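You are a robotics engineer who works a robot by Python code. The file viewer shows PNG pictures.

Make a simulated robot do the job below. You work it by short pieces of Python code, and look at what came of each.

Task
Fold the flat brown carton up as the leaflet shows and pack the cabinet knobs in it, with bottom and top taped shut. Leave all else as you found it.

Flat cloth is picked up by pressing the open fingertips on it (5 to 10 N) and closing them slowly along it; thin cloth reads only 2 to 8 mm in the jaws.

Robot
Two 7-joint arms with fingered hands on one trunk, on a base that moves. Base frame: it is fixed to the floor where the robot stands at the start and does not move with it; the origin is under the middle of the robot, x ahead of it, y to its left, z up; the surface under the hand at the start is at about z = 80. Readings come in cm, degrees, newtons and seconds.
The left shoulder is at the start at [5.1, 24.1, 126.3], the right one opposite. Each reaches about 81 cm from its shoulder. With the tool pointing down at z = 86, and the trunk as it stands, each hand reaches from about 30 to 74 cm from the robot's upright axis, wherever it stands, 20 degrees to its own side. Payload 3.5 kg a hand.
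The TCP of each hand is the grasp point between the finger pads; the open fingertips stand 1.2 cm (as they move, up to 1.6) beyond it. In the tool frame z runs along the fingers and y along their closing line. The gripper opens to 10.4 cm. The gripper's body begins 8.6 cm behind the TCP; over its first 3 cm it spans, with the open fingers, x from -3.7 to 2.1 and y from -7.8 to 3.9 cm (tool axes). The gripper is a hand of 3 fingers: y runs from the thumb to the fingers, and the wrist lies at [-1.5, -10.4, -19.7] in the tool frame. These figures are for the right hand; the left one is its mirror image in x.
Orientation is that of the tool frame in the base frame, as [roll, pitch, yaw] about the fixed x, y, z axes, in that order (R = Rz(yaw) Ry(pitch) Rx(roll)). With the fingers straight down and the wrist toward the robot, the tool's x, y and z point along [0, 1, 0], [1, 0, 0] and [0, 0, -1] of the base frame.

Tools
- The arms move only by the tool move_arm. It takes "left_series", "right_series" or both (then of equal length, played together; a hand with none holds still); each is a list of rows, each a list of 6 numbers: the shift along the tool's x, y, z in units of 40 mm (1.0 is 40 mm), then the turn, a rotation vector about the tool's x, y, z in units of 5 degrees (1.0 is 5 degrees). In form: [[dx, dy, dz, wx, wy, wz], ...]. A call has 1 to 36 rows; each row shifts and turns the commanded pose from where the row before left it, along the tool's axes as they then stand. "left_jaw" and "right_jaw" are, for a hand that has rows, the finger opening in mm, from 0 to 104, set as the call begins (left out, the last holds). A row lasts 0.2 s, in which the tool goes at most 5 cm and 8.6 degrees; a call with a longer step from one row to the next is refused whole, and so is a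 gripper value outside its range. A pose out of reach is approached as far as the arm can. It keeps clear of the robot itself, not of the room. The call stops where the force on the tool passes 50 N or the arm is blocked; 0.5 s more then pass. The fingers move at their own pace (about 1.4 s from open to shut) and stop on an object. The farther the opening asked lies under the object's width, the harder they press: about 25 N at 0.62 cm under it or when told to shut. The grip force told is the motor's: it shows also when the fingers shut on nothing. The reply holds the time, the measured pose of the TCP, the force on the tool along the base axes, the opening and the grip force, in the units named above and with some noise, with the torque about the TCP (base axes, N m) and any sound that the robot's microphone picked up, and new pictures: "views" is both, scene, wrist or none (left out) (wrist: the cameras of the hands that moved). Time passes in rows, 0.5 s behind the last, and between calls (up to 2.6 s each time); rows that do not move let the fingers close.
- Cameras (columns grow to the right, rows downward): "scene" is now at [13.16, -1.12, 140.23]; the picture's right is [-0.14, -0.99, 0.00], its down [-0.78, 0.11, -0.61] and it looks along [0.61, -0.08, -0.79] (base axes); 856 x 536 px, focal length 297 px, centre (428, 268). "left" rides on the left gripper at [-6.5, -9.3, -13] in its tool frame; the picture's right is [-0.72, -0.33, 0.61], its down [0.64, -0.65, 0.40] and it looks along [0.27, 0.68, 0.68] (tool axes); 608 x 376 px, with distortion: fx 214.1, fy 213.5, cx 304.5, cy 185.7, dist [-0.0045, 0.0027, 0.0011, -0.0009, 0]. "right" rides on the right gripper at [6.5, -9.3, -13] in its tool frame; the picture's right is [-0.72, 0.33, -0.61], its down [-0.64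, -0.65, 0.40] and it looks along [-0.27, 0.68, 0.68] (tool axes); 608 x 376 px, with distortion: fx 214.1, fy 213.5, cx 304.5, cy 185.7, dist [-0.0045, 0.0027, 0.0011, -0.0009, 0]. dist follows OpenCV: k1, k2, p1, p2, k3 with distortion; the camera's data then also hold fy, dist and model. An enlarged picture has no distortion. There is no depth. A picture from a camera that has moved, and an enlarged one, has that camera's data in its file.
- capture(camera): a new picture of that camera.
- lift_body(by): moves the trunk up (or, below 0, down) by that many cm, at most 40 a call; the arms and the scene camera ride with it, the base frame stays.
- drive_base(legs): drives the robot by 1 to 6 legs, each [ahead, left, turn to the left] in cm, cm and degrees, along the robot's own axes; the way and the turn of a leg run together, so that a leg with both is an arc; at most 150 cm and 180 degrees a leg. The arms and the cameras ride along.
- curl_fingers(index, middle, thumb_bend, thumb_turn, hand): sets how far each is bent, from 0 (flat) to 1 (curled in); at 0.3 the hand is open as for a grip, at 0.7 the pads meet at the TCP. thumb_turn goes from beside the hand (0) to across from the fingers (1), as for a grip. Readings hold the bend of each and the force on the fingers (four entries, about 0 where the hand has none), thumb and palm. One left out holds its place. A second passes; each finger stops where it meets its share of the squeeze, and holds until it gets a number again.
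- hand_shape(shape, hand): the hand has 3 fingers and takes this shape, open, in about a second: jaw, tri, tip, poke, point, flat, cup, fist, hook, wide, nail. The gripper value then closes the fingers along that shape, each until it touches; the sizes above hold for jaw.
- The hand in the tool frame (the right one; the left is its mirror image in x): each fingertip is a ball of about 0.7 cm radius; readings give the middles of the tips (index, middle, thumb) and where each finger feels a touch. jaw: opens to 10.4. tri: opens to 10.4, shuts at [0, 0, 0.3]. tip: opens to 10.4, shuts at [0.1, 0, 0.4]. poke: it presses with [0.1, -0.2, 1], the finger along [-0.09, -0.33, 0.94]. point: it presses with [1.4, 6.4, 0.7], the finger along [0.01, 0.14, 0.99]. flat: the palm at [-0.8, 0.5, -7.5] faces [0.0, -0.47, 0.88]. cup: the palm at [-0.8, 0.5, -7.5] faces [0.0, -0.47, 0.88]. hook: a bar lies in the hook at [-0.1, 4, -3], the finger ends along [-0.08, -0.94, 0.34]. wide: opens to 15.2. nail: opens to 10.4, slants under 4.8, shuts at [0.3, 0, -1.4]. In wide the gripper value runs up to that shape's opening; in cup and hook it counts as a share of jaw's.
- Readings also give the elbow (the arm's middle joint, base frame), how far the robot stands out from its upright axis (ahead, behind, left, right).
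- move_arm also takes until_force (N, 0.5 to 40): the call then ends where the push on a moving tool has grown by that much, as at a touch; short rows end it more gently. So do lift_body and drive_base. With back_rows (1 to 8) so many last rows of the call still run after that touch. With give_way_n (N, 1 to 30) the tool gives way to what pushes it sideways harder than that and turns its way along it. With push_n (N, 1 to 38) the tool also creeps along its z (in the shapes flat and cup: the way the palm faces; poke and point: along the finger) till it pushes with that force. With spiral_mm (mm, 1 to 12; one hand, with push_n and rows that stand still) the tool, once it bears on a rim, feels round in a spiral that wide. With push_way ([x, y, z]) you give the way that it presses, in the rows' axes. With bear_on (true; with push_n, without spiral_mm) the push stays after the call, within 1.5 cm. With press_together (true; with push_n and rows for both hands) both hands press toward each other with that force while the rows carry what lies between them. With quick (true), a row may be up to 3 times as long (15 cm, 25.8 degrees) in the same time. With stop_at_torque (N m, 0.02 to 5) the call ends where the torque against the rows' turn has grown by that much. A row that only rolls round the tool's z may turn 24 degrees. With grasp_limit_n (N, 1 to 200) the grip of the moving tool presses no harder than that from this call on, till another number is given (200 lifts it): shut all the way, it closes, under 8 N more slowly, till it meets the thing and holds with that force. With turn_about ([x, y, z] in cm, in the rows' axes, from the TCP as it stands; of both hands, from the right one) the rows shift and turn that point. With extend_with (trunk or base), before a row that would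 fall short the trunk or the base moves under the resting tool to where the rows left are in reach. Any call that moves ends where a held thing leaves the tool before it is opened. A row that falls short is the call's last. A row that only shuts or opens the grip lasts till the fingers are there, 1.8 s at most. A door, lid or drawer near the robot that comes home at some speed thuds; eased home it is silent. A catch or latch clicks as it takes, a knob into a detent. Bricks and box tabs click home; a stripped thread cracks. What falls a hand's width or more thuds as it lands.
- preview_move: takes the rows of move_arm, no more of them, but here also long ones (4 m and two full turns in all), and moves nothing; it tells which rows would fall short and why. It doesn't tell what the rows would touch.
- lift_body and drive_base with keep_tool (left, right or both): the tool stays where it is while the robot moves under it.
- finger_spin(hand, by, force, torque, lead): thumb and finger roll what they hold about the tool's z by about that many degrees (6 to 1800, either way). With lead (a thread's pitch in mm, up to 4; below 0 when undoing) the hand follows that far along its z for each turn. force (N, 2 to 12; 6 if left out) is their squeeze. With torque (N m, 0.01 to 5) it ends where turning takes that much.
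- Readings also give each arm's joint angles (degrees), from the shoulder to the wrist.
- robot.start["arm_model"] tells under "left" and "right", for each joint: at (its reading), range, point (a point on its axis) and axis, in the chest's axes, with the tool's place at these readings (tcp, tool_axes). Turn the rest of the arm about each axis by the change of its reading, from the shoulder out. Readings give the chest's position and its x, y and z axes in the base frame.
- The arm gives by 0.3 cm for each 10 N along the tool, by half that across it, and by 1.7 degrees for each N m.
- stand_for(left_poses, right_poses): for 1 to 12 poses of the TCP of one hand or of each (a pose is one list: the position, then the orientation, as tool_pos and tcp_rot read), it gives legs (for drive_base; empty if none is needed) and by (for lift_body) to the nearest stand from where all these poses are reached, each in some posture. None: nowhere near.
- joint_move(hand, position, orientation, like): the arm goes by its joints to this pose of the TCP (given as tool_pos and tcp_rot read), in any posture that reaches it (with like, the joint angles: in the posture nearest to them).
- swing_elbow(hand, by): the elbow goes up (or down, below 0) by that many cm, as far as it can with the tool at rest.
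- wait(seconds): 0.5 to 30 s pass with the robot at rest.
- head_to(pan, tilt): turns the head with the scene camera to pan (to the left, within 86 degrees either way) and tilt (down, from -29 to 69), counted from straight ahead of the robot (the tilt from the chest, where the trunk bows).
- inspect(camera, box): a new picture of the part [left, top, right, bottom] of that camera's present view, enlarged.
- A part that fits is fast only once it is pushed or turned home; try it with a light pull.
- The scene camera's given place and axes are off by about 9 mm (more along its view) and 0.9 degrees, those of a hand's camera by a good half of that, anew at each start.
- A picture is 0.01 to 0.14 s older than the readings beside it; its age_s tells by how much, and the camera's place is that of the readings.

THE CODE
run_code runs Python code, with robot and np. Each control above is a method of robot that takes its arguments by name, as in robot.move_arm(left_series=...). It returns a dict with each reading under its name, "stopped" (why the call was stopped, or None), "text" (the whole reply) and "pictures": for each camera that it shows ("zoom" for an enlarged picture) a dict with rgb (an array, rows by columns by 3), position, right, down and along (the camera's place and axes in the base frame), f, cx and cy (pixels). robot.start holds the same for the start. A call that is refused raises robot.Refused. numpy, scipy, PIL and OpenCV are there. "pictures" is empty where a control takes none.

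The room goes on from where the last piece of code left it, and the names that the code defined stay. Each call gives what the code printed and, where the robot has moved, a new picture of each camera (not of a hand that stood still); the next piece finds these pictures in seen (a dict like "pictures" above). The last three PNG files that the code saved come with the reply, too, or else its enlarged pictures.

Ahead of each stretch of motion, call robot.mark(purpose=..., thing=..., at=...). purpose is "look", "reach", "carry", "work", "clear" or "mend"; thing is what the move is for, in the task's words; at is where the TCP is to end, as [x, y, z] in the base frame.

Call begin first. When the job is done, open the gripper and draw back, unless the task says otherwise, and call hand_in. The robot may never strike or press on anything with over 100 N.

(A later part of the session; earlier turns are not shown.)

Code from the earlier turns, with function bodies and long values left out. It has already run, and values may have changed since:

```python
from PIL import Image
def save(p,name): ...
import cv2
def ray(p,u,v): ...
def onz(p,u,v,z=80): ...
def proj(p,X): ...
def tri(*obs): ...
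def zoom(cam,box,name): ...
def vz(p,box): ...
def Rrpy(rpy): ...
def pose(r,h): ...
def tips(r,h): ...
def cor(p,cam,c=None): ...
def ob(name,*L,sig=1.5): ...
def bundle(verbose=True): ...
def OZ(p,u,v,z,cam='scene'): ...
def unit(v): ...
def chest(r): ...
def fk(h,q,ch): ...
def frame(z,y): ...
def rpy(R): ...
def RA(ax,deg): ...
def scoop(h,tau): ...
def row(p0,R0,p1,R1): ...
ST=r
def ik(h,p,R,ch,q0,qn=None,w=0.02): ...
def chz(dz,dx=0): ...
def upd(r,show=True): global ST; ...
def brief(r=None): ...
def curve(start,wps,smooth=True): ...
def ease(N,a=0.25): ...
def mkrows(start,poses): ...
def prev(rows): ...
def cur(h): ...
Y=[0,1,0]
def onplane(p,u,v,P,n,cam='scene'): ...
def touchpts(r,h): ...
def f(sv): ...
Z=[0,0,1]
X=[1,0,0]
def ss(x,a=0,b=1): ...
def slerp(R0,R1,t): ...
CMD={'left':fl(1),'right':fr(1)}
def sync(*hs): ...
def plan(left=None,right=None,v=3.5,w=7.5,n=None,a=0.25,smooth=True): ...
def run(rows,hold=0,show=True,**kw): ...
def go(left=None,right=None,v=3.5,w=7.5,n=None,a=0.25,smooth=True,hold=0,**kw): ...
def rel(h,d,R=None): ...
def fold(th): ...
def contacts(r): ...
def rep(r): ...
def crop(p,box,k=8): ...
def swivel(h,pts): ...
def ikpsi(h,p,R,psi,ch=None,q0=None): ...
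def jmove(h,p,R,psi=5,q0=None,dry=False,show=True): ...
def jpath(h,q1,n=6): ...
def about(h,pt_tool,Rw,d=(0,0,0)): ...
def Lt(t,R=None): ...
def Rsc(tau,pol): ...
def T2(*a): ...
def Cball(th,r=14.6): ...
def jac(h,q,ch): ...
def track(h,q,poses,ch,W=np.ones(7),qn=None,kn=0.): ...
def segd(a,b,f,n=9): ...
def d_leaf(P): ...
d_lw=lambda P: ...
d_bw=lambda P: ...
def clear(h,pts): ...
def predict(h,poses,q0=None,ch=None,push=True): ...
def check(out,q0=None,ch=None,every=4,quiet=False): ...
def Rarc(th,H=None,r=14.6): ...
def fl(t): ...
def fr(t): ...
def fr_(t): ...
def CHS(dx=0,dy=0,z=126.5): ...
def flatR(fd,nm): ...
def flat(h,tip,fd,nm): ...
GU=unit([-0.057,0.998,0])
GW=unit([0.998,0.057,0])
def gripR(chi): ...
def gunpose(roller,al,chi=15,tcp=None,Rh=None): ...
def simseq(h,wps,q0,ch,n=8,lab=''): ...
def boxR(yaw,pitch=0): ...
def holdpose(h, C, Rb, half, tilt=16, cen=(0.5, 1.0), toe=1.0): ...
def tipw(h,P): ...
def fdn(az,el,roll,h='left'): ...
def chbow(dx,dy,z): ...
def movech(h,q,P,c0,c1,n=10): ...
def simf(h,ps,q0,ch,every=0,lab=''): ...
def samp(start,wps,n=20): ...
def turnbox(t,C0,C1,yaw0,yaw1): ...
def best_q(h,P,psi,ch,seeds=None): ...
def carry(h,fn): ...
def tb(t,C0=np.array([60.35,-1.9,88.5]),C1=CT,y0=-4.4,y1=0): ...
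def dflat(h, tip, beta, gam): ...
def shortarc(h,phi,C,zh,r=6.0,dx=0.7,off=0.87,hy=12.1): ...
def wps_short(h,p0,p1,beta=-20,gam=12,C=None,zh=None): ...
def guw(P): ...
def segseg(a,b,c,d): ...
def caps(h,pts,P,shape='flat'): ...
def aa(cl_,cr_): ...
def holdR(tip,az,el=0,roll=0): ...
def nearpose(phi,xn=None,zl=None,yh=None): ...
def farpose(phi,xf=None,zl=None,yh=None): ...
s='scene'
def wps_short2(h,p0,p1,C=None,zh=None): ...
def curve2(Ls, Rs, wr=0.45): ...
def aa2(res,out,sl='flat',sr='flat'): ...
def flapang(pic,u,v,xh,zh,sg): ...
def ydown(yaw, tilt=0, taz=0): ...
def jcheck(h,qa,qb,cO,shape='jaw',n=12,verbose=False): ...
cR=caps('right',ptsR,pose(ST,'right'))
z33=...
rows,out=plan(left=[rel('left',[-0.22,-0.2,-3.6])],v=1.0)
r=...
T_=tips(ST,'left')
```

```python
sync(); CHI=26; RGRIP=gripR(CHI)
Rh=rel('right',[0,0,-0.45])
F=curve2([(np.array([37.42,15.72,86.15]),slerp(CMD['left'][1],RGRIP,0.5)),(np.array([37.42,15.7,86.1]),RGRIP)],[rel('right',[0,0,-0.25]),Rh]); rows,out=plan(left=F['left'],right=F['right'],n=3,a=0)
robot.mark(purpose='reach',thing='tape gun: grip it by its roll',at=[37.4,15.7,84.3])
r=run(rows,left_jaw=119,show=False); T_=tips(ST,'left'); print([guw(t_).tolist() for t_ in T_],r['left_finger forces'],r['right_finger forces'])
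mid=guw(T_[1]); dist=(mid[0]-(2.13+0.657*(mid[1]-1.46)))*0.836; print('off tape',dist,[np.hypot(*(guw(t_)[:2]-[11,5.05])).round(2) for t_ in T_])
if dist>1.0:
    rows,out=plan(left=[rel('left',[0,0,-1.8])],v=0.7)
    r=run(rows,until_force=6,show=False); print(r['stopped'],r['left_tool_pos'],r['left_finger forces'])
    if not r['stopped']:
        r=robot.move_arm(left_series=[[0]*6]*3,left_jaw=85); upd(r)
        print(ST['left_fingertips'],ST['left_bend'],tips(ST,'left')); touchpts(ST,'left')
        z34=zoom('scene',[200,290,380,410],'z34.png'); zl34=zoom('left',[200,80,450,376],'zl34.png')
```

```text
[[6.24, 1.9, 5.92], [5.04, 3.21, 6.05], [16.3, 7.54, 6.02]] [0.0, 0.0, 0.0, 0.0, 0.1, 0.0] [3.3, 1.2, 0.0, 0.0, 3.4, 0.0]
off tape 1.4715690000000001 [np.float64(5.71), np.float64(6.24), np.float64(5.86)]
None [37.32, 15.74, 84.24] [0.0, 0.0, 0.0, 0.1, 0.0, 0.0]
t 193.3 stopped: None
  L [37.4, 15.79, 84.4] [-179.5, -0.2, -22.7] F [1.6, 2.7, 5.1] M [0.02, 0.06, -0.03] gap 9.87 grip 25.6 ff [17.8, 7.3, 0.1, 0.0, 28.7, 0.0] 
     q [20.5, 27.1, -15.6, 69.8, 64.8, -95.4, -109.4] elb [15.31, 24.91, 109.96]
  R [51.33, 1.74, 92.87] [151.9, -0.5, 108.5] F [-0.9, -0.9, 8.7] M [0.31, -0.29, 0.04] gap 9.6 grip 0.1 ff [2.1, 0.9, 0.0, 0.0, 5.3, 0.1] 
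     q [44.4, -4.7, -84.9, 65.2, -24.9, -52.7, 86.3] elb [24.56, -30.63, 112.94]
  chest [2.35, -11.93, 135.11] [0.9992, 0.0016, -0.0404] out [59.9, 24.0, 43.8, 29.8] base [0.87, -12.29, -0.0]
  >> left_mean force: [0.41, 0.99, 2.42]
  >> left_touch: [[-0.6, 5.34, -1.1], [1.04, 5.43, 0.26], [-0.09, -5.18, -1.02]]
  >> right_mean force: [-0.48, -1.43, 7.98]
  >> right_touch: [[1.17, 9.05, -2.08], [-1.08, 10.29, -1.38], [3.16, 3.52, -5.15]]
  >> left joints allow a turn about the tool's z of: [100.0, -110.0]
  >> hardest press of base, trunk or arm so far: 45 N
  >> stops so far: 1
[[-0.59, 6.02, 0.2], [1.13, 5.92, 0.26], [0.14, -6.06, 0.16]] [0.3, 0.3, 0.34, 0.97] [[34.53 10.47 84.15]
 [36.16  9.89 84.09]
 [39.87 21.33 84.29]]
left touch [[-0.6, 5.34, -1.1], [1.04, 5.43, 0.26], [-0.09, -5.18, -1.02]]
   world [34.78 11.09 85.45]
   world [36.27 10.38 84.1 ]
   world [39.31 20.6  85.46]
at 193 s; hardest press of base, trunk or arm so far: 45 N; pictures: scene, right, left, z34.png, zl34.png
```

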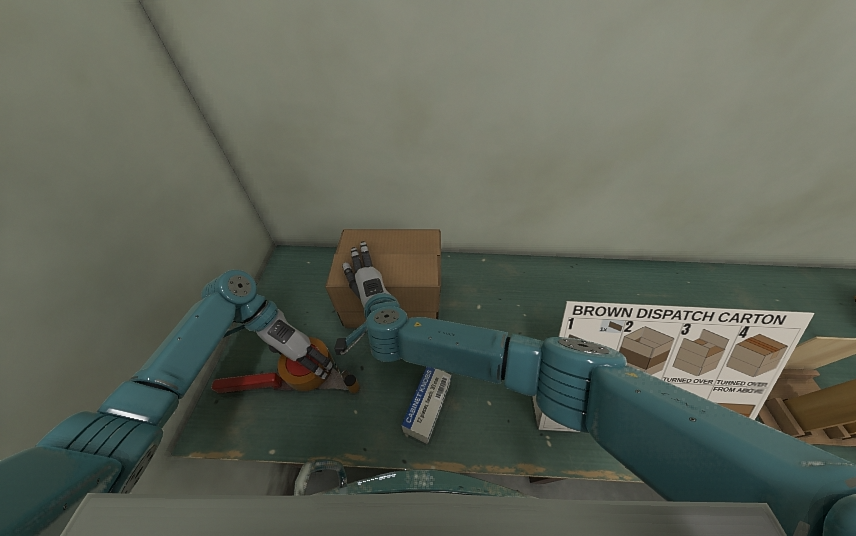

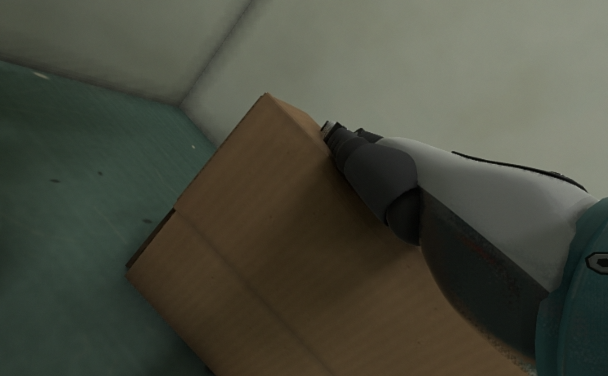

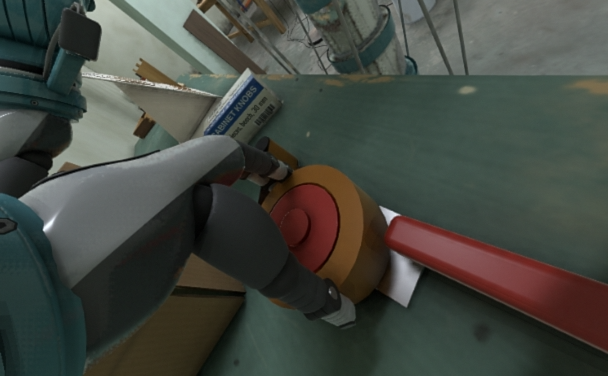

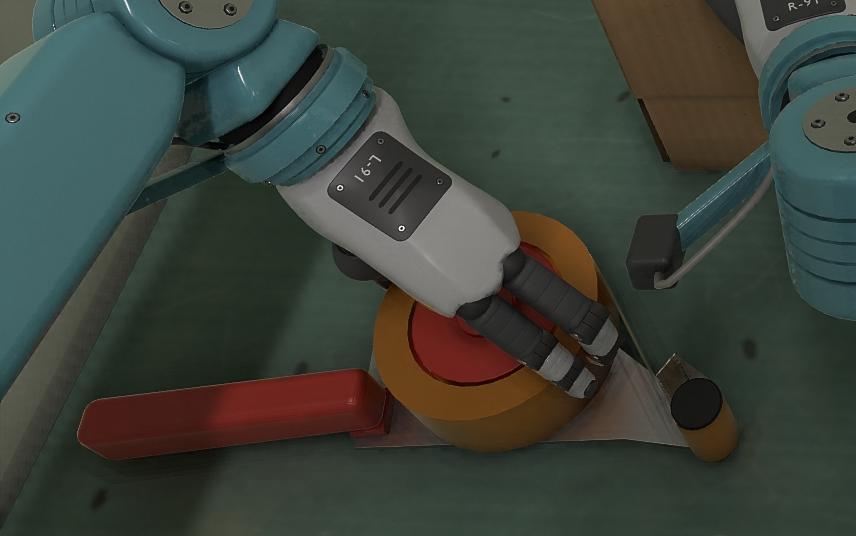

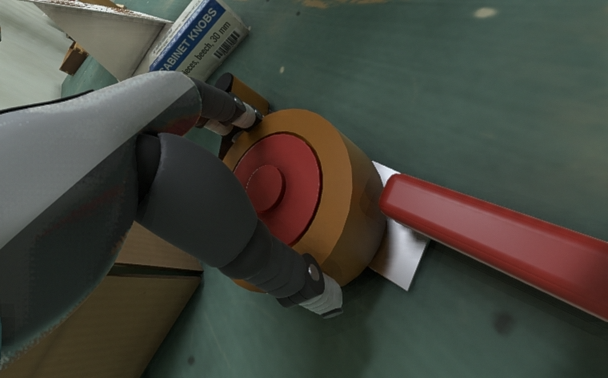

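```python
GROLLER=np.array([33.07,4.36,83.0]); PGRIP=pose(ST,'left'); CGRIP=CMD['left']; zl_ref=seen['left']; zl34_ref=zl34
HT=PGRIP[0]-GROLLER; HR=PGRIP[1]     # hand relative to the lying gun
def gM(al,rho=90,yaw=0): return RA(Z,yaw)@RA(X,al)@RA(Y,-rho)@RA(Z,-3.27*min(rho/60,1))
def GP(roller,al,rho=90,yaw=0):
    M=gM(al,rho,yaw); return np.array(roller,float)+M@HT,M@HR
def gunpts(P):
    M=P[1]@HR.T; o=P[0]-M@HT; f_=lambda u,w,n:o+M@(u*GU+w*GW+(n-3)*Z)
    return dict(roller=o,r0=f_(0,0,0),r1=f_(0,0,5.7),hend=f_(30,1.3,2.8),roll=f_(11,5.05,3),tooth=f_(1.37,2.5,3),hbase=f_(17,1.3,2.8))
def guncaps(P):
    g=gunpts(P); return [('roller',g['r0'],g['r1'],1.3),('plate',g['roller'],g['roll'],3.2),('roll',g['roll'],g['roll'],6.2),('handle',g['hbase'],g['hend'],1.9)]
def boxd(Pt,lo,hi): return np.linalg.norm(np.maximum(np.maximum(lo-Pt,Pt-hi),0))
BLO=np.array([48.9,-14.85,80]); BHI=np.array([66.2,9.55,99.0])
def gunsim(wps,n=40,q0=None,start=None,every=4,cO=None):
    ps=samp(CMD['left'] if start is None else start,wps,n); pr=predict('left',ps,q0); cO=cR if cO is None else cO
    for i,(x,P) in enumerate(zip(pr,ps)):
        if i%every==every-1:
            g=gunpts(P); d1=aa(caps('left',x[3],P,'jaw')+guncaps(P),cO); db=min(min(boxd(c[1]+(c[2]-c[1])*t,BLO,BHI) for t in np.linspace(0,1,5))-c[3] for c in guncaps(P)[:1]+guncaps(P)[2:])
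            print(i,'rol',np.round(g['roller'],1),'hend',np.round(g['hend'],0),np.round(x[0]).astype(int),'psi',round(swivel('left',x[3])),'elb',np.round(x[3][3],0),'wr',np.round(x[3][5],0),'aa %.1f %s %s'%d1,'box %.1f'%db,'ERR %.1f'%x[1] if x[1]>.15 else '')
    print('max elb y',max(x[3][3][1] for x in pr).round(1),'max hend y',max(gunpts(P)['hend'][1] for P in ps).round(1))
    return pr[-1][0]
ptsR=fk('right',np.array(ST['right_joint angles']),chest(ST))[2]; cR=caps('right',ptsR,pose(ST,'right'))
XS=57.6
Gw=[GP([33.3,4.5,85.5],2,3),GP([37,7.5,89],18,25),GP([43,11,96],38,55),GP([50,10,104],52,80),GP([55.5,2,106],62,90),GP([XS,-10,104],76,90),GP([XS,-17.8,100.5],85,90),GP([XS,-17.8,94.5],86,90)]
q=gunsim(Gw,48,every=3)
```

```text
Traceback (most recent call last):
  File "code124", line 24, in <module>
    q=gunsim(Gw,48,every=3)
  File "code124", line 17, in gunsim
    g=gunpts(P); d1=aa(caps('left',x[3],P,'jaw')+guncaps(P),cO); db=min(min(boxd(c[1]+(c[2]-c[1])*t,BLO,BHI) for t in np.linspace(0,1,5))-c[3] for c in guncaps(P)[:1]+guncaps(P)[2:])
  File "code124", line 8, in gunpts
    return dict(roller=o,r0=f_(0,0,0),r1=f_(0,0,5.7),hend=f_(30,1.3,2.8),roll=f_(11,5.05,3),tooth=f_(1.37,2.5,3),hbase=f_(17,1.3,2.8))
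                            ~~^^^^^^^
  File "code124", line 7, in <lambda>
    M=P[1]@HR.T; o=P[0]-M@HT; f_=lambda u,w,n:o+M@(u*GU+w*GW+(n-3)*Z)
                                                   ~~~~~~~~~^~~~~~~~
ValueError: operands could not be broadcast together with shapes (3,) (0,)
at 193 s; hardest press of base, trunk or arm so far: 45 N; pictures: none, as the robot has not moved
```

```python
X,Y,Z=[np.array(v,float) for v in ([1,0,0],[0,1,0],[0,0,1])]
q=gunsim(Gw,48,every=3)
```

```text
2 rol [33.6  4.9 86.4] hend [34. 35. 89.] [  16   31  -14   89   63  -97 -101] psi 40 elb [ 13.  27. 110.] wr [ 41.  23. 110.] aa 6.0 palm cam box 6.4 
5 rol [35.1  6.3 87.7] hend [36. 36. 94.] [ 14  34 -14 101  57 -96 -98] psi 42 elb [ 12.  28. 111.] wr [ 39.  21. 115.] aa 5.6 palm cam box 5.6 
8 rol [37.1  7.6 89.1] hend [38. 36. 99.] [ 14  36 -16 111  50 -95 -95] psi 44 elb [ 12.  29. 111.] wr [ 37.  19. 118.] aa 5.3 fing cam box 4.8 
11 rol [38.7  8.7 91.1] hend [ 40.  36. 104.] [ 15  39 -18 119  44 -95 -96] psi 45 elb [ 12.  30. 112.] wr [ 35.  17. 121.] aa 5.0 roller cam box 3.8 
14 rol [40.5  9.8 93.3] hend [ 42.  35. 109.] [ 16  41 -21 126  37 -95 -97] psi 47 elb [ 13.  31. 113.] wr [ 33.  15. 123.] aa 4.7 roller cam box 3.4 
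17 rol [42.8 10.9 95.8] hend [ 44.  34. 115.] [  18   42  -24  131   30  -95 -100] psi 49 elb [ 13.  32. 114.] wr [ 32.  14. 125.] aa 5.4 plate thumb box 3.1 
20 rol [45.1 11.4 99. ] hend [ 46.  33. 120.] [  22   44  -27  134   28  -94 -105] psi 51 elb [ 14.  32. 115.] wr [ 31.  13. 127.] aa 4.0 plate thumb box 1.6 
23 rol [ 47.8  10.8 102.4] hend [ 49.  30. 125.] [  27   44  -30  135   24  -93 -111] psi 51 elb [ 16.  32. 115.] wr [ 31.  12. 128.] aa 2.7 plate thumb box 2.0 
26 rol [ 50.7   9.5 104.4] hend [ 51.  26. 129.] [  32   42  -35  134   20  -91 -117] psi 51 elb [ 18.  31. 116.] wr [ 31.  10. 129.] aa 1.6 plate thumb box 3.8 
29 rol [ 53.7   5.5 105.6] hend [ 54.  20. 132.] [  40   34  -43  129   14  -93 -121] psi 49 elb [ 22.  27. 116.] wr [ 33.   6. 129.] aa 1.6 plate fing box 5.2 
32 rol [ 55.8   0.9 106. ] hend [ 56.  13. 133.] [  45   25  -51  122    7  -95 -124] psi 48 elb [ 25.  23. 116.] wr [ 35.   0. 128.] aa 1.7 plate fing box 5.7 
35 rol [ 56.9  -3.8 105.3] hend [ 57.   6. 134.] [  50   15  -58  112    1  -99 -125] psi 47 elb [ 27.  17. 116.] wr [ 36.  -7. 128.] aa 3.9 plate palm box 5.0 
38 rol [ 57.6  -8.6 104.3] hend [ 58.  -2. 134.] [  57    6  -69   99    1 -100 -120] psi 53 elb [ 30.  12. 119.] wr [ 36. -14. 126.] aa 7.0 plate palm box 4.0 
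41 rol [ 57.6 -14.  103. ] hend [ 58. -10. 133.] [  66   -6  -81   83    6  -99 -112] psi 64 elb [ 31.   6. 122.] wr [ 36. -21. 124.] aa 7.6 wr fore box 2.7 
44 rol [ 57.6 -17.8 100.7] hend [ 58. -16. 131.] [  65  -18  -85   64    5  -94 -113] psi 65 elb [ 29.   0. 123.] wr [ 36. -27. 121.] aa 4.1 wr elb box 2.1 
47 rol [ 57.6 -17.8  94.5] hend [ 58. -17. 125.] [  60  -21  -89   53    2  -86 -109] psi 65 elb [ 27.  -1. 121.] wr [ 36. -27. 115.] aa 0.1 fore fore box 1.6 
max elb y 32.2 max hend y 36.1
at 193 s; hardest press of base, trunk or arm so far: 45 N; pictures: none, as the robot has not moved
```

```python
qRl,e,ea,ptsR2=ikpsi('right',*pose(ST,'right'),22,None,ST['right_joint angles']); print('right low',np.round(qRl),np.round(ptsR2[3],1),'now psi',swivel('right',ptsR)); cR2=caps('right',ptsR2,pose(ST,'right'))
Gw=[GP([33.3,4.5,85.5],2,3),GP([38.5,7.8,89],18,20),GP([45,12,96],38,42),GP([52,12,104],52,62),GP([57,2,106.5],62,80),GP([XS,-10,104],73,90),GP([XS,-17.8,100.5],79,90),GP([XS,-17.8,94.5],80,90)]
for psi in (None,14):
    q0=None if psi is None else ikpsi('left',*CMD['left'],psi,None,ST['left_joint angles'])[0]
    if psi: print(np.round(q0),np.round(fk('left',q0,chest(ST))[2][3],1))
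    q=gunsim(Gw,48,q0=q0,every=4,cO=cR2)
```

```text
right low [ 29.  -9. -60.  65. -38. -43.  66.] [ 18.7 -28.5 109.4] now psi 53.67871643855479
3 rol [34.3  5.4 86.9] hend [34. 35. 90.] [ 17  32 -15  91  61 -97 -99] psi 40 elb [ 13.  27. 110.] wr [ 41.  23. 112.] aa 5.8 palm cam box 5.9 
7 rol [38.1  7.6 88.7] hend [38. 36. 97.] [ 20  34 -17 101  53 -98 -96] psi 42 elb [ 15.  28. 112.] wr [ 41.  20. 117.] aa 6.1 fing cam box 4.3 
11 rol [40.9  9.4 91.5] hend [ 42.  36. 105.] [  24   36  -22  109   46 -100  -95] psi 43 elb [ 16.  29. 113.] wr [ 40.  17. 121.] aa 5.7 roller cam box 3.4 
15 rol [43.9 11.4 94.9] hend [ 45.  36. 112.] [  29   37  -26  115   38 -103  -96] psi 45 elb [ 18.  29. 114.] wr [ 39.  14. 125.] aa 5.7 plate thumb box 3.1 
19 rol [47.4 12.6 99.1] hend [ 48.  34. 120.] [  37   38  -31  118   33 -105 -101] psi 47 elb [ 20.  29. 116.] wr [ 38.  12. 129.] aa 3.9 plate thumb box 2.2 
23 rol [ 51.2  12.2 103.4] hend [ 52.  31. 127.] [  45   36  -37  119   28 -106 -107] psi 49 elb [ 23.  29. 118.] wr [ 38.  10. 131.] aa 2.8 plate thumb box 3.8 
27 rol [ 54.3   9.2 105.4] hend [ 55.  25. 131.] [  50   32  -44  118   22 -104 -112] psi 51 elb [ 25.  27. 119.] wr [ 38.   6. 132.] aa 2.1 plate thumb box 4.5 
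31 rol [ 56.8   2.9 106.5] hend [ 57.  16. 133.] [  54   24  -53  114   15 -101 -115] psi 52 elb [ 28.  22. 119.] wr [ 38.  -0. 131.] aa 1.9 plate fing box 5.9 
35 rol [ 57.2  -3.2 105.8] hend [ 58.   7. 134.] [  57   15  -62  108    8 -101 -116] psi 53 elb [ 29.  18. 119.] wr [ 37.  -7. 129.] aa 3.9 plate fing box 5.4 
39 rol [ 57.6  -9.6 104.1] hend [ 58.  -2. 133.] [  63    6  -75   98    7  -99 -112] psi 61 elb [ 31.  13. 121.] wr [ 36. -14. 126.] aa 7.8 plate palm box 3.8 
43 rol [ 57.6 -17.2 101.6] hend [ 58. -12. 131.] [  66  -10  -83   76    7  -95 -109] psi 65 elb [ 31.   4. 122.] wr [ 36. -23. 123.] aa 8.4 fore fore box 2.2 
47 rol [ 57.6 -17.8  94.5] hend [ 58. -14. 124.] [  60  -15  -88   62    3  -87 -105] psi 65 elb [ 28.   2. 120.] wr [ 36. -25. 116.] aa 3.3 fore fore box 1.7 
max elb y 29.6 max hend y 36.5
[  19.   13.    6.   69.   43. -107. -118.] [ 15.6  19.4 107.9]
3 rol [34.3  5.4 86.9] hend [34. 35. 90.] [  15   14    5   91   40 -112 -112] psi 15 elb [ 14.  20. 107.] wr [ 41.  23. 112.] aa 5.8 palm cam box 5.9 
7 rol [38.1  7.6 88.7] hend [38. 36. 97.] [  17   16    1  101   34 -111 -110] psi 17 elb [ 14.  20. 108.] wr [ 41.  20. 117.] aa 6.1 fing cam box 4.3 
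11 rol [40.9  9.4 91.5] hend [ 42.  36. 105.] [  19   18   -5  109   29 -112 -111] psi 20 elb [ 15.  21. 108.] wr [ 40.  17. 121.] aa 5.7 roller cam box 3.4 
15 rol [43.9 11.4 94.9] hend [ 45.  36. 112.] [  23   21  -11  115   23 -113 -113] psi 25 elb [ 17.  23. 110.] wr [ 39.  14. 125.] aa 5.7 plate thumb box 3.1 
19 rol [47.4 12.6 99.1] hend [ 48.  34. 120.] [  29   24  -17  118   19 -113 -117] psi 29 elb [ 20.  23. 111.] wr [ 38.  12. 129.] aa 3.9 plate thumb box 2.2 
23 rol [ 51.2  12.2 103.4] hend [ 52.  31. 127.] [  37   24  -24  119   16 -112 -122] psi 32 elb [ 22.  23. 113.] wr [ 38.  10. 131.] aa 2.8 plate thumb box 3.8 
27 rol [ 54.3   9.2 105.4] hend [ 55.  25. 131.] [  41   22  -31  118   11 -107 -126] psi 35 elb [ 24.  22. 114.] wr [ 38.   6. 132.] aa 2.1 plate thumb box 4.5 
31 rol [ 56.8   2.9 106.5] hend [ 57.  16. 133.] [  45   16  -41  114    5 -103 -128] psi 38 elb [ 26.  19. 115.] wr [ 38.  -0. 131.] aa 1.9 plate fing box 5.9 
35 rol [ 57.2  -3.2 105.8] hend [ 58.   7. 134.] [  48   10  -52  108   -1 -102 -127] psi 41 elb [ 27.  15. 115.] wr [ 37.  -7. 129.] aa 3.9 plate fing box 5.4 
39 rol [ 57.6  -9.6 104.1] hend [ 58.  -2. 133.] [  59    5  -71   98    3  -99 -116] psi 55 elb [ 30.  12. 119.] wr [ 36. -14. 126.] aa 7.8 plate palm box 3.8 
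43 rol [ 57.6 -17.2 101.6] hend [ 58. -12. 131.] [  64  -11  -81   76    5  -95 -110] psi 62 elb [ 30.   4. 122.] wr [ 36. -23. 123.] aa 8.1 fore fore box 2.2 
47 rol [ 57.6 -17.8  94.5] hend [ 58. -14. 124.] [  59  -15  -87   62    1  -87 -106] psi 63 elb [ 28.   2. 120.] wr [ 36. -25. 116.] aa 3.1 fore fore box 1.7 
max elb y 23.5 max hend y 36.5
at 193 s; hardest press of base, trunk or arm so far: 45 N; pictures: none, as the robot has not moved
```

```python
robot.mark(purpose='carry',thing='tape gun: to the right end wall of the carton',at=[float(x) for x in Gw[-1][0]])
r=robot.swing_elbow(hand='left',by=-1.9); upd(r,False)
r=robot.swing_elbow(hand='right',by=-4.5); upd(r); 
rf=sum(ST['right_finger forces']); print('right press',rf)
sync('left')
rows,out=plan(left=[GP([33.3,4.3,85.5],2,2)],v=1.2)
r=run(rows,hold=3)
print(ST['left_fingertips'])
zl35=zoom('left',[200,80,450,376],'zl35.png')
```

```text
t 195.4 stopped: None
  L [37.4, 15.74, 84.43] [-179.7, -0.2, -22.8] F [0.3, 2.2, 6.0] M [0.01, 0.03, -0.01] gap 9.85 grip 25.1 ff [19.6, 7.6, 0.0, 0.0, 28.6, 0.0] 
     q [19.1, 19.6, -3.6, 70.0, 53.2, -102.5, -113.5] elb [15.3, 22.17, 108.32]
  R [51.34, 1.75, 92.9] [151.8, -0.4, 108.4] F [-0.2, -0.8, 6.5] M [0.29, -0.37, 0.02] gap 0.02 grip 0.0 ff [5.6, 0.1, 0.1, 0.0, 1.7, 0.1] 
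     q [32.6, -7.7, -66.1, 65.4, -34.8, -46.2, 71.3] elb [20.22, -29.46, 110.12]
  chest [2.36, -11.94, 135.05] [0.9992, 0.0017, -0.0406] out [59.9, 24.0, 41.9, 30.0] base [0.87, -12.29, -0.0]
  >> left_touch: [[-0.57, 5.27, -1.01], [1.04, 5.39, 0.37], [-0.09, -5.17, -1.04]]
  >> right_touch: [[1.14, 9.19, -2.01], -, [3.24, 3.33, -5.01]]
  >> hardest press of base, trunk or arm so far: 45 N
  >> stops so far: 1
right press 7.6
t 197.1 stopped: None
  L [37.64, 15.72, 87.14] [-176.8, -1.0, -22.8] F [0.4, 0.1, -3.8] M [-0.06, -0.02, 0.03] gap 10.04 grip 24.9 ff [19.3, 8.3, 0.1, 0.0, 26.2, 0.1] 
     q [17.3, 21.7, -5.0, 79.6, 54.8, -104.3, -107.3] elb [14.28, 22.85, 108.21]
  R [51.35, 1.86, 93.02] [151.6, -0.6, 108.6] F [-1.5, -1.8, 8.2] M [0.32, -0.4, -0.01] gap 0.02 grip 0.0 ff [1.8, 2.0, 0.0, 0.1, 4.5, 0.1] 
     q [32.6, -7.6, -66.0, 65.6, -34.9, -46.3, 71.4] elb [20.56, -29.32, 109.74]
  chest [2.26, -11.95, 134.92] [0.9992, 0.0017, -0.0409] out [59.9, 24.0, 41.3, 30.0] base [0.87, -12.29, -0.0]
  >> left_mean force: [-0.16, 0.21, -4.08]
  >> left_touch: [[-0.63, 5.34, -1.07], [1.02, 5.49, 0.34], [-0.07, -5.18, -0.91]]
  >> right_mean force: [-0.98, -1.66, 7.88]
  >> right_touch: [[1.18, 9.1, -2.4], [-1.06, 10.38, -1.56], [3.47, 5.55, -4.12]]
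  >> left joints allow a turn about the tool's z of: [120.0, -90.0]
  >> hardest press of base, trunk or arm so far: 45 N
  >> stops so far: 1
[[-0.59, 6.02, 0.2], [1.13, 5.89, 0.28], [0.09, -5.99, 0.11]]
at 197 s; hardest press of base, trunk or arm so far: 45 N; pictures: scene, right, left, zl35.png
```

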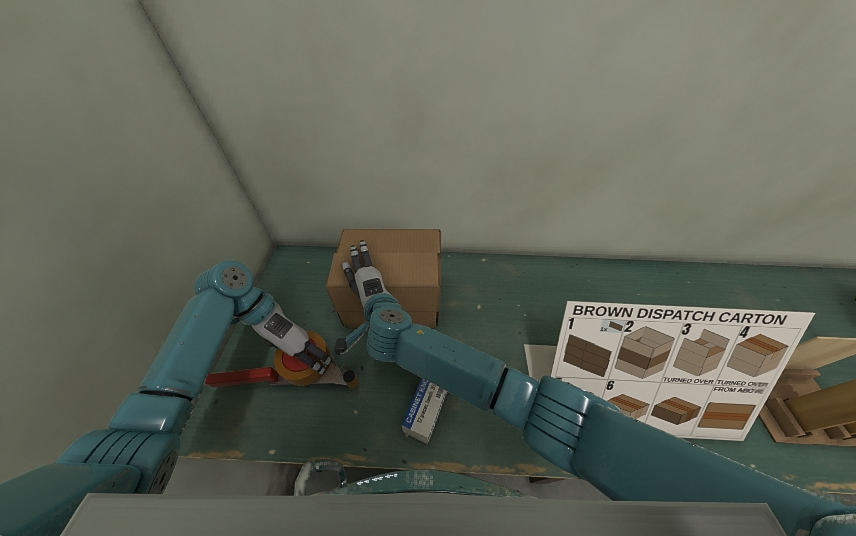

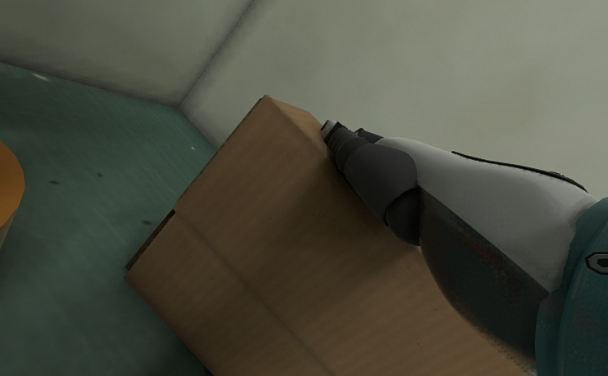

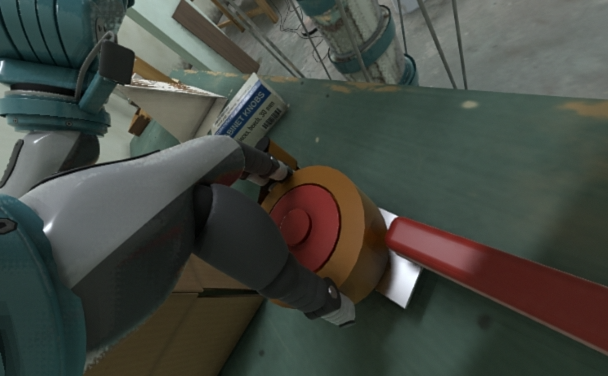

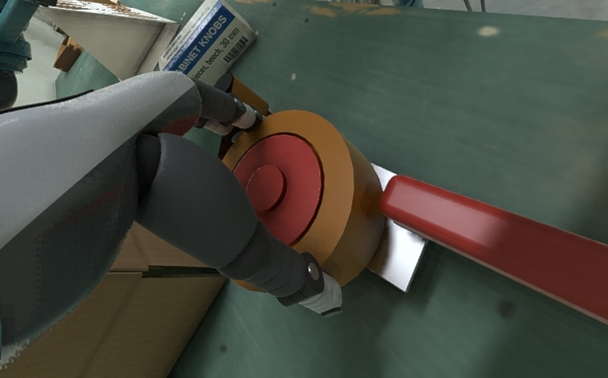

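```python
z35=zoom('scene',[320,215,460,340],'z35.png')
ptsR=fk('right',np.array(ST['right_joint angles']),chest(ST))[2]; cR=caps('right',ptsR,pose(ST,'right'))
Gw=[GP([38.5,7.2,89],22,20),GP([44.5,11.5,96],42,42),GP([51.5,12.3,104.5],54,62),GP([57,2.5,107],63,80),GP([XS,-10,104],73,90),GP([XS,-17.6,100.5],79,90),GP([XS,-17.4,94.5],80,90)]
q=gunsim(Gw,44,every=4)
rows,out=plan(left=Gw,v=3.0,w=6); print(len(rows['left'])); o=prev(rows)
```

```text
3 rol [36.1  5.8 87.3] hend [36. 35. 94.] [  18   24   -9   95   47 -106 -101] psi 29 elb [ 14.  24. 109.] wr [ 42.  20. 114.] aa 5.0 palm cam box 4.5 
7 rol [39.1  7.7 89.7] hend [ 40.  35. 102.] [  21   26  -14  106   39 -107  -98] psi 31 elb [ 15.  25. 110.] wr [ 40.  16. 119.] aa 5.0 fing cam box 3.1 
11 rol [41.8  9.8 92.9] hend [ 43.  35. 110.] [  25   28  -21  114   32 -110  -99] psi 35 elb [ 17.  25. 111.] wr [ 39.  13. 124.] aa 5.4 roller cam box 2.5 
15 rol [45.2 11.8 96.9] hend [ 46.  33. 118.] [  31   30  -27  119   26 -112 -103] psi 39 elb [ 19.  26. 113.] wr [ 38.  11. 127.] aa 4.6 plate thumb box 2.7 
19 rol [ 49.2  12.4 102.4] hend [ 50.  31. 126.] [  40   31  -31  120   24 -112 -110] psi 42 elb [ 22.  26. 115.] wr [ 38.   9. 131.] aa 3.1 plate thumb box 3.2 
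23 rol [ 53.   11.2 105.4] hend [ 54.  27. 131.] [  45   30  -37  119   20 -108 -117] psi 45 elb [ 24.  26. 117.] wr [ 38.   7. 132.] aa 2.9 plate thumb box 5.0 
27 rol [ 56.4   4.9 106.9] hend [ 57.  18. 134.] [  51   23  -46  115   13 -104 -120] psi 47 elb [ 27.  22. 117.] wr [ 38.   1. 132.] aa 2.2 plate fing box 6.2 
31 rol [ 57.2  -1.7 106.4] hend [ 58.   9. 134.] [  54   15  -56  110    6 -103 -121] psi 48 elb [ 28.  18. 118.] wr [ 37.  -6. 130.] aa 3.4 plate fing box 6.0 
35 rol [ 57.5  -8.8 104.4] hend [ 58.  -1. 133.] [  60    7  -70  100    4 -100 -116] psi 56 elb [ 30.  13. 119.] wr [ 37. -13. 127.] aa 7.2 plate palm box 4.1 
39 rol [ 57.6 -16.8 101.8] hend [ 58. -11. 131.] [  65  -10  -81   77    6  -96 -110] psi 63 elb [ 30.   4. 122.] wr [ 36. -23. 123.] aa 8.2 fore fore box 2.1 
43 rol [ 57.6 -17.4  94.5] hend [ 58. -13. 124.] [  60  -14  -87   64    2  -87 -106] psi 64 elb [ 28.   2. 120.] wr [ 36. -25. 116.] aa 2.7 fore fore box 1.2 
max elb y 26.5 max hend y 35.2
45
every row is in reach
left fingertips at the last pose, as now bent (base frame): [[56.5, -13.1, 109.2], [56.6, -14.9, 108.9], [56.4, -16.1, 120.7]]
at 197 s; hardest press of base, trunk or arm so far: 45 N; pictures: scene, z35.png
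```

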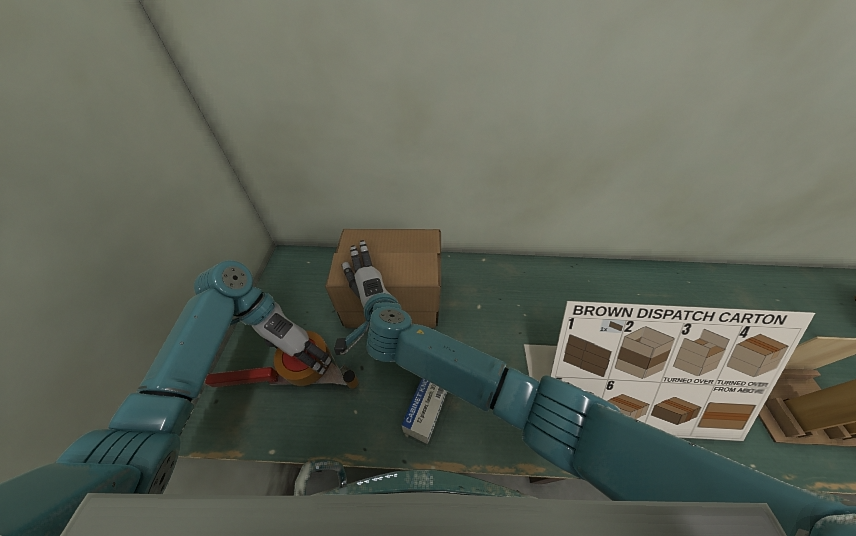

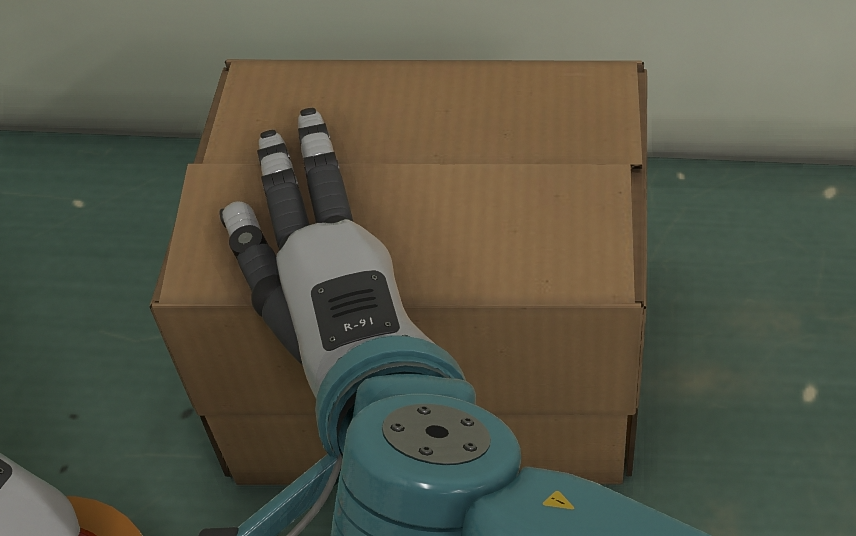

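```python
pp={}
for nm,(u,v,z) in dict(c2L=(152,303,98.7),c2R=(644,306,98.7),fcL=(227,61,98.9),fcR=(643,62,98.9),sL=(188,164,99),sRn=(631,166,99),sRf=(641,165,99),wR=(647,185,98.5),bL=(237,483,80),bR=(624,483,80)).items(): pp[nm]=OZ(z35,u,v,z); print(nm,np.round(pp[nm],2))
XS=57.75
Gw=[GP([38.5,7.2,89],22,20),GP([44.5,11.5,96],42,42),GP([51.5,12.3,104.5],54,62),GP([57,2.5,107],63,80),GP([XS,-10,104],73,90),GP([XS,-17.6,100.5],79,90),GP([XS,-17.6,97.5],80,90)]
rows,out=plan(left=Gw,v=3.2,w=7,a=0.15); print(len(rows['left']))
if len(rows['left'])>36: rows,out=plan(left=Gw,n=36,a=0.15); A=np.array(rows['left']); print(np.linalg.norm(A[:,:3],axis=1).max()*4,np.linalg.norm(A[:,3:],axis=1).max()*5)
r=run(rows)
z36=zoom('scene',[370,130,530,300],'z36.png')
```

```text
c2L [48.36  9.77 98.7 ]
c2R [ 48.75 -14.52  98.7 ]
fcL [65.4   9.35 98.9 ]
fcR [ 65.98 -14.66  98.9 ]
sL [57.31  9.84 99.  ]
sRn [ 57.77 -13.91  99.  ]
sRf [ 57.86 -14.45  99.  ]
wR [ 56.88 -14.79  98.5 ]
bL [48.38  9.38 80.  ]
bR [ 48.87 -14.13  80.  ]
39
3.3924278731976165 5.080582854119352
t 205.0 stopped: None
  L [56.53, -20.71, 108.96] [-90.0, 16.1, -90.5] F [0.6, 0.1, -3.0] M [-0.04, 0.1, 0.0] gap 10.03 grip 24.8 ff [20.2, 8.9, 0.1, 0.1, 22.9, 0.0] 
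     q [64.3, -14.1, -88.4, 65.9, 7.1, -89.4, -106.2] elb [29.52, 2.02, 121.98]
  R [51.32, 1.91, 92.97] [151.8, -0.3, 108.5] F [-1.6, 0.3, 6.8] M [0.22, -0.39, -0.01] gap 0.02 grip 0.1 ff [3.1, 1.1, 0.0, 0.1, 3.5, 0.0] 
     q [32.6, -7.8, -66.1, 65.3, -35.0, -46.4, 71.3] elb [20.46, -29.37, 109.99]
  chest [2.27, -11.96, 134.96] [0.9992, 0.0016, -0.0409] out [59.9, 24.0, 30.4, 30.0] base [0.87, -12.29, -0.0]
  >> left_touch: [[-0.62, 5.29, -0.87], [0.95, 5.47, 0.35], [-0.03, -5.18, -0.66]]
  >> right_touch: [[1.17, 9.12, -2.46], [-1.12, 10.33, -1.51], [2.85, 3.4, -5.34]]
  >> left joints allow a turn about the tool's z of: [20.0, -80.0]
  >> hardest press of base, trunk or arm so far: 45 N
  >> stops so far: 1
at 205 s; hardest press of base, trunk or arm so far: 45 N; pictures: scene, left, z36.png
```

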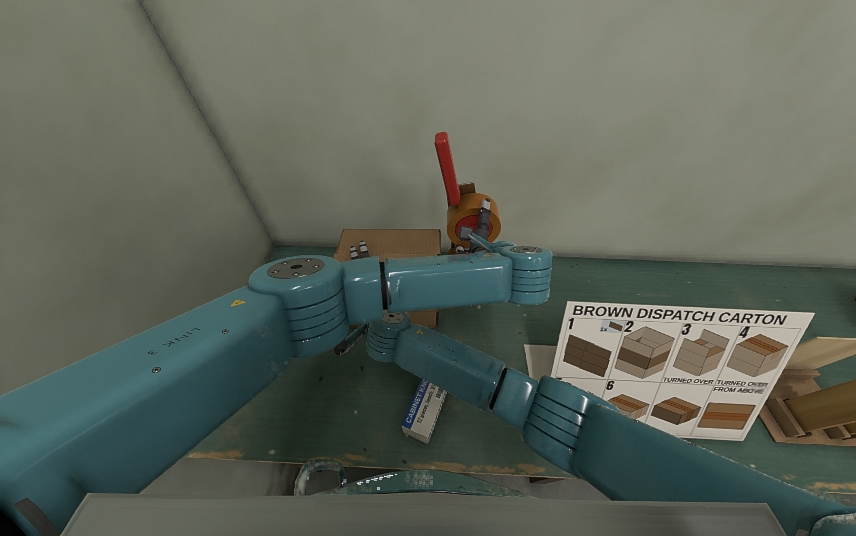

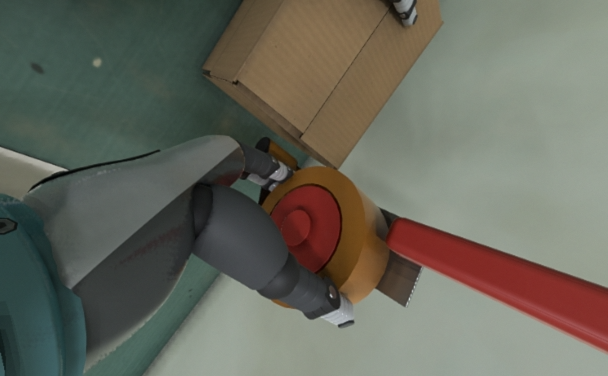

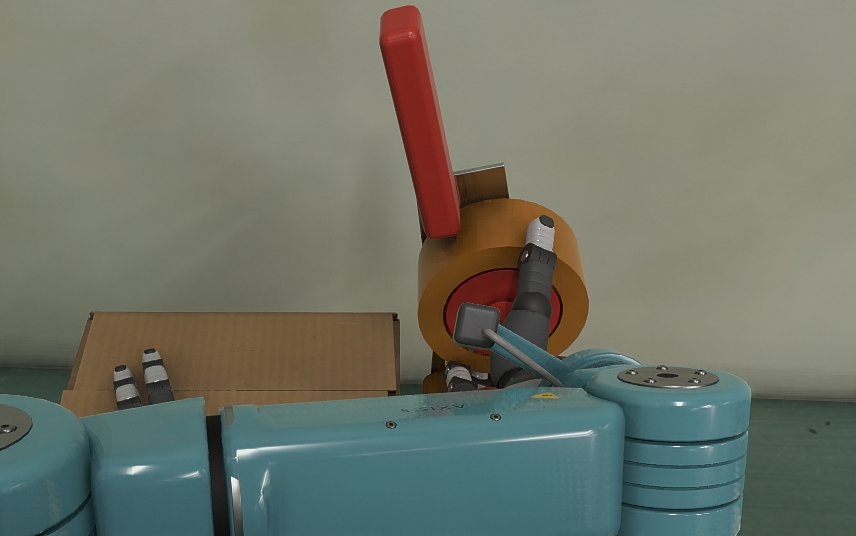

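```python
zl36=zoom('left',[200,80,450,376],'zl36.png')
a_=np.asarray(zl34_ref['rgb']).astype(np.uint8); b_=np.asarray(zl36['rgb']).astype(np.uint8)
ea_=cv2.Canny(cv2.GaussianBlur(a_,(3,3),0),30,80); im=b_.copy(); im[ea_>0]=[0,255,0]
Image.fromarray(cv2.resize(im[40:340,150:608],None,fx=2.2,fy=2.2,interpolation=cv2.INTER_CUBIC)).save('a.png')
zl36b=zoom('left',[220,90,360,200],'zl36b.png')
```

```text
at 205 s; hardest press of base, trunk or arm so far: 45 N; pictures: zl36.png, a.png, zl36b.png
```

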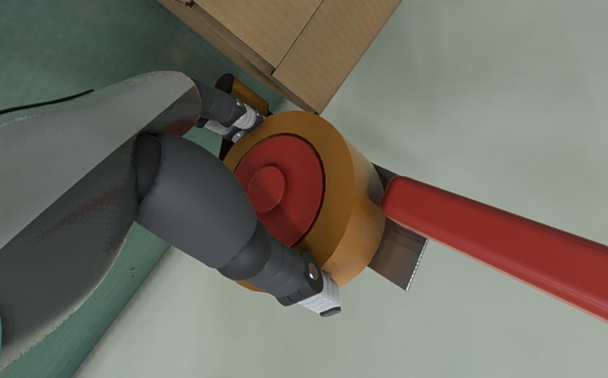

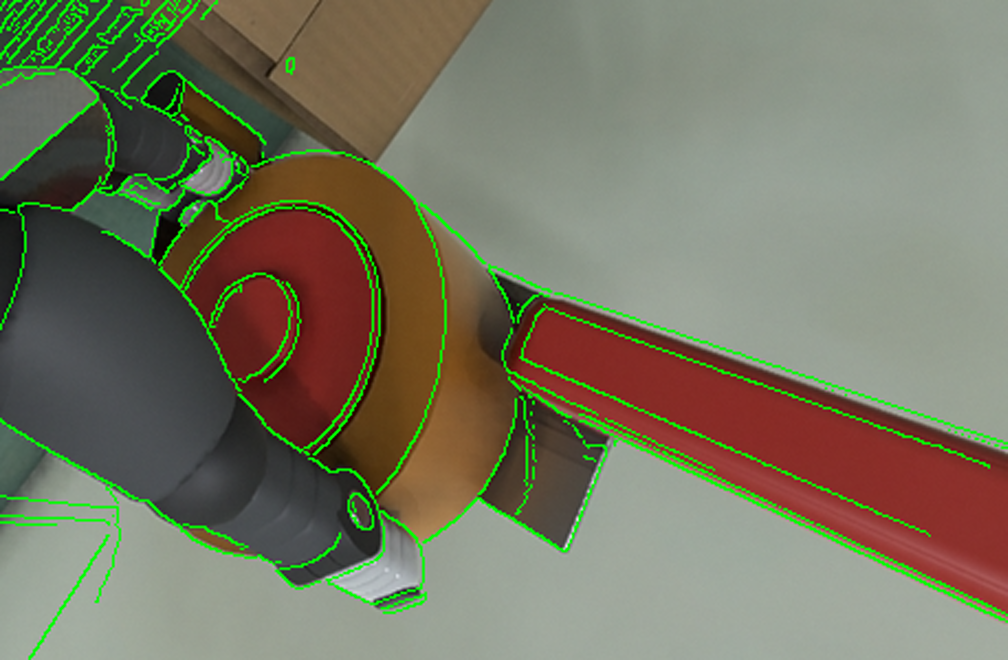

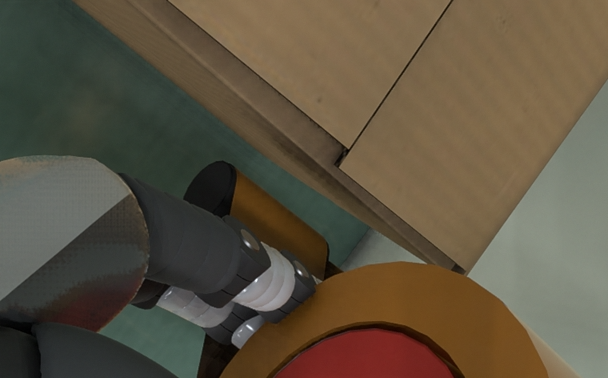

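```python
robot.mark(purpose='work',thing='tape: press its end on the right end wall',at=[float(x) for x in GP([XS,-15.8,94.2],80)[0]])
rows,out=plan(right=[rel('right',[0,0,-0.35])],n=1,a=0); r=run(rows,show=False); print(r['right_ft_force'],r['right_finger forces'],r['right_elbow'])
sync('left')
rows,out=plan(left=[GP([XS,-17.1,94.6],80),GP([XS,-15.85,94.2],80)],v=1.2,w=4)
r=run(rows,hold=2)
print(gunpts(pose(ST,'left'))['roller'])
zl37=zoom('left',[200,70,360,200],'zl37.png')
```

```text
[-0.4, 1.2, 11.6] [2.9, 1.0, 0.1, 0.1, 8.5, 0.0] [20.17, -29.37, 109.96]
t 207.5 stopped: None
  L [56.28, -18.78, 105.92] [-89.6, 16.0, -90.5] F [0.5, -0.5, -3.6] M [-0.11, 0.08, -0.02] gap 9.91 grip 24.4 ff [20.4, 9.0, 0.0, 0.0, 24.2, 0.0] 
     q [61.6, -10.5, -90.7, 68.0, 4.8, -87.6, -103.6] elb [29.52, 3.99, 119.94]
  R [51.33, 1.88, 92.77] [151.6, -0.4, 108.6] F [-2.1, 0.8, 10.7] M [0.22, -0.33, -0.02] gap 0.01 grip 0.2 ff [4.7, 1.0, 0.1, 0.0, 5.8, 0.0] 
     q [32.5, -7.9, -66.1, 64.9, -35.4, -45.9, 71.8] elb [20.17, -29.37, 109.96]
  chest [2.25, -11.97, 134.96] [0.9992, 0.0016, -0.0407] out [59.8, 24.0, 30.2, 30.0] base [0.87, -12.29, -0.0]
  >> left_mean force: [0.1, -0.21, -3.97]
  >> left_touch: [[-0.61, 5.27, -0.88], [1.01, 5.55, 0.37], [-0.08, -5.17, -0.77]]
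  >> right_mean force: [-1.34, 0.43, 11.09]
  >> right_touch: [[1.2, 9.2, -2.01], [-1.07, 10.29, -1.35], [2.32, 0.94, -6.37]]
  >> left joints allow a turn about the tool's z of: [30.0, -70.0]
  >> hardest press of base, trunk or arm so far: 45 N
  >> stops so far: 1
[ 57.69 -15.82  94.06]
at 207 s; hardest press of base, trunk or arm so far: 45 N; pictures: scene, left, zl37.png
```

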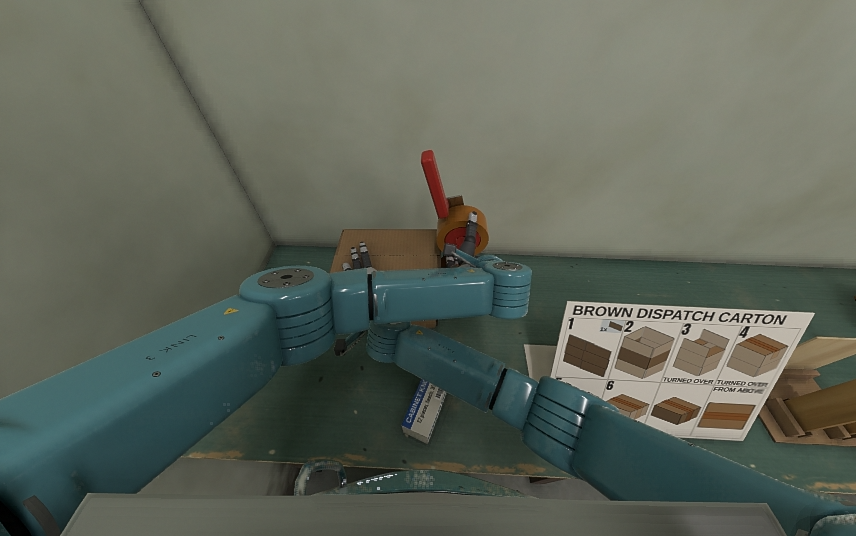

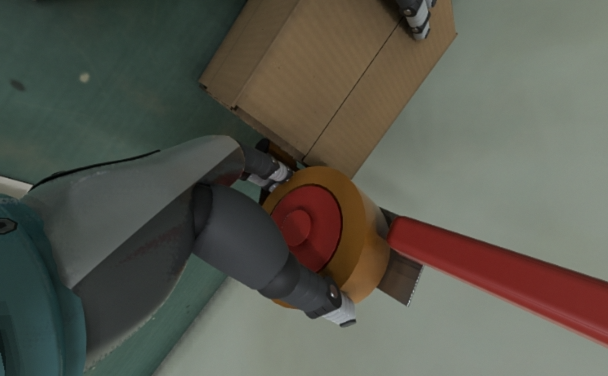

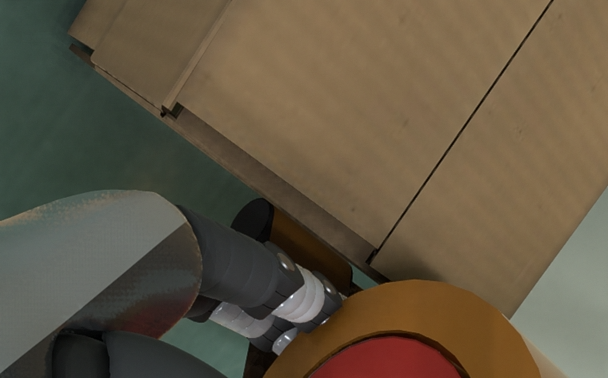

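```python
rows,out=plan(left=[GP([XS,-15.5,94.2],80)],n=2,a=0)
r=run(rows,hold=2)
print(gunpts(pose(ST,'left'))['roller'])
zl37=zoom('left',[200,70,360,200],'zl37.png')
```

```text
t 208.8 stopped: None
  L [56.37, -18.55, 106.06] [-89.2, 15.6, -90.1] F [0.0, -3.0, -3.8] M [-0.29, 0.06, -0.07] gap 9.91 grip 24.8 ff [20.1, 9.0, 0.0, 0.0, 24.6, 0.0] 
     q [61.5, -10.0, -90.6, 68.7, 4.5, -87.6, -103.1] elb [29.69, 4.16, 119.85]
  R [51.45, 2.02, 92.75] [151.8, -0.5, 108.5] F [-1.1, -1.0, 11.3] M [0.33, -0.19, 0.13] gap 9.62 grip 0.0 ff [0.7, 2.4, 0.0, 0.0, 7.9, 0.1] 
     q [32.6, -7.7, -66.0, 65.0, -34.9, -45.8, 71.5] elb [20.35, -29.3, 109.94]
  chest [2.37, -12.07, 135.11] [0.9992, 0.0016, -0.0408] out [59.9, 24.0, 30.1, 30.1] base [0.87, -12.3, -0.0]
  >> left_mean force: [-0.18, -2.75, -4.14]
  >> left_touch: [[-0.45, 5.31, -0.84], [1.07, 5.44, 0.37], [0.0, -5.23, -0.75]]
  >> right_mean force: [-0.38, -0.4, 11.46]
  >> right_touch: [[1.32, 9.4, -2.26], [-0.97, 10.44, -1.69], [3.25, 3.49, -5.17]]
  >> left joints allow a turn about the tool's z of: [30.0, -70.0]
  >> hardest press of base, trunk or arm so far: 45 N
  >> stops so far: 1
[ 57.84 -15.67  94.19]
at 209 s; hardest press of base, trunk or arm so far: 45 N; pictures: scene, right, zl37.png
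```

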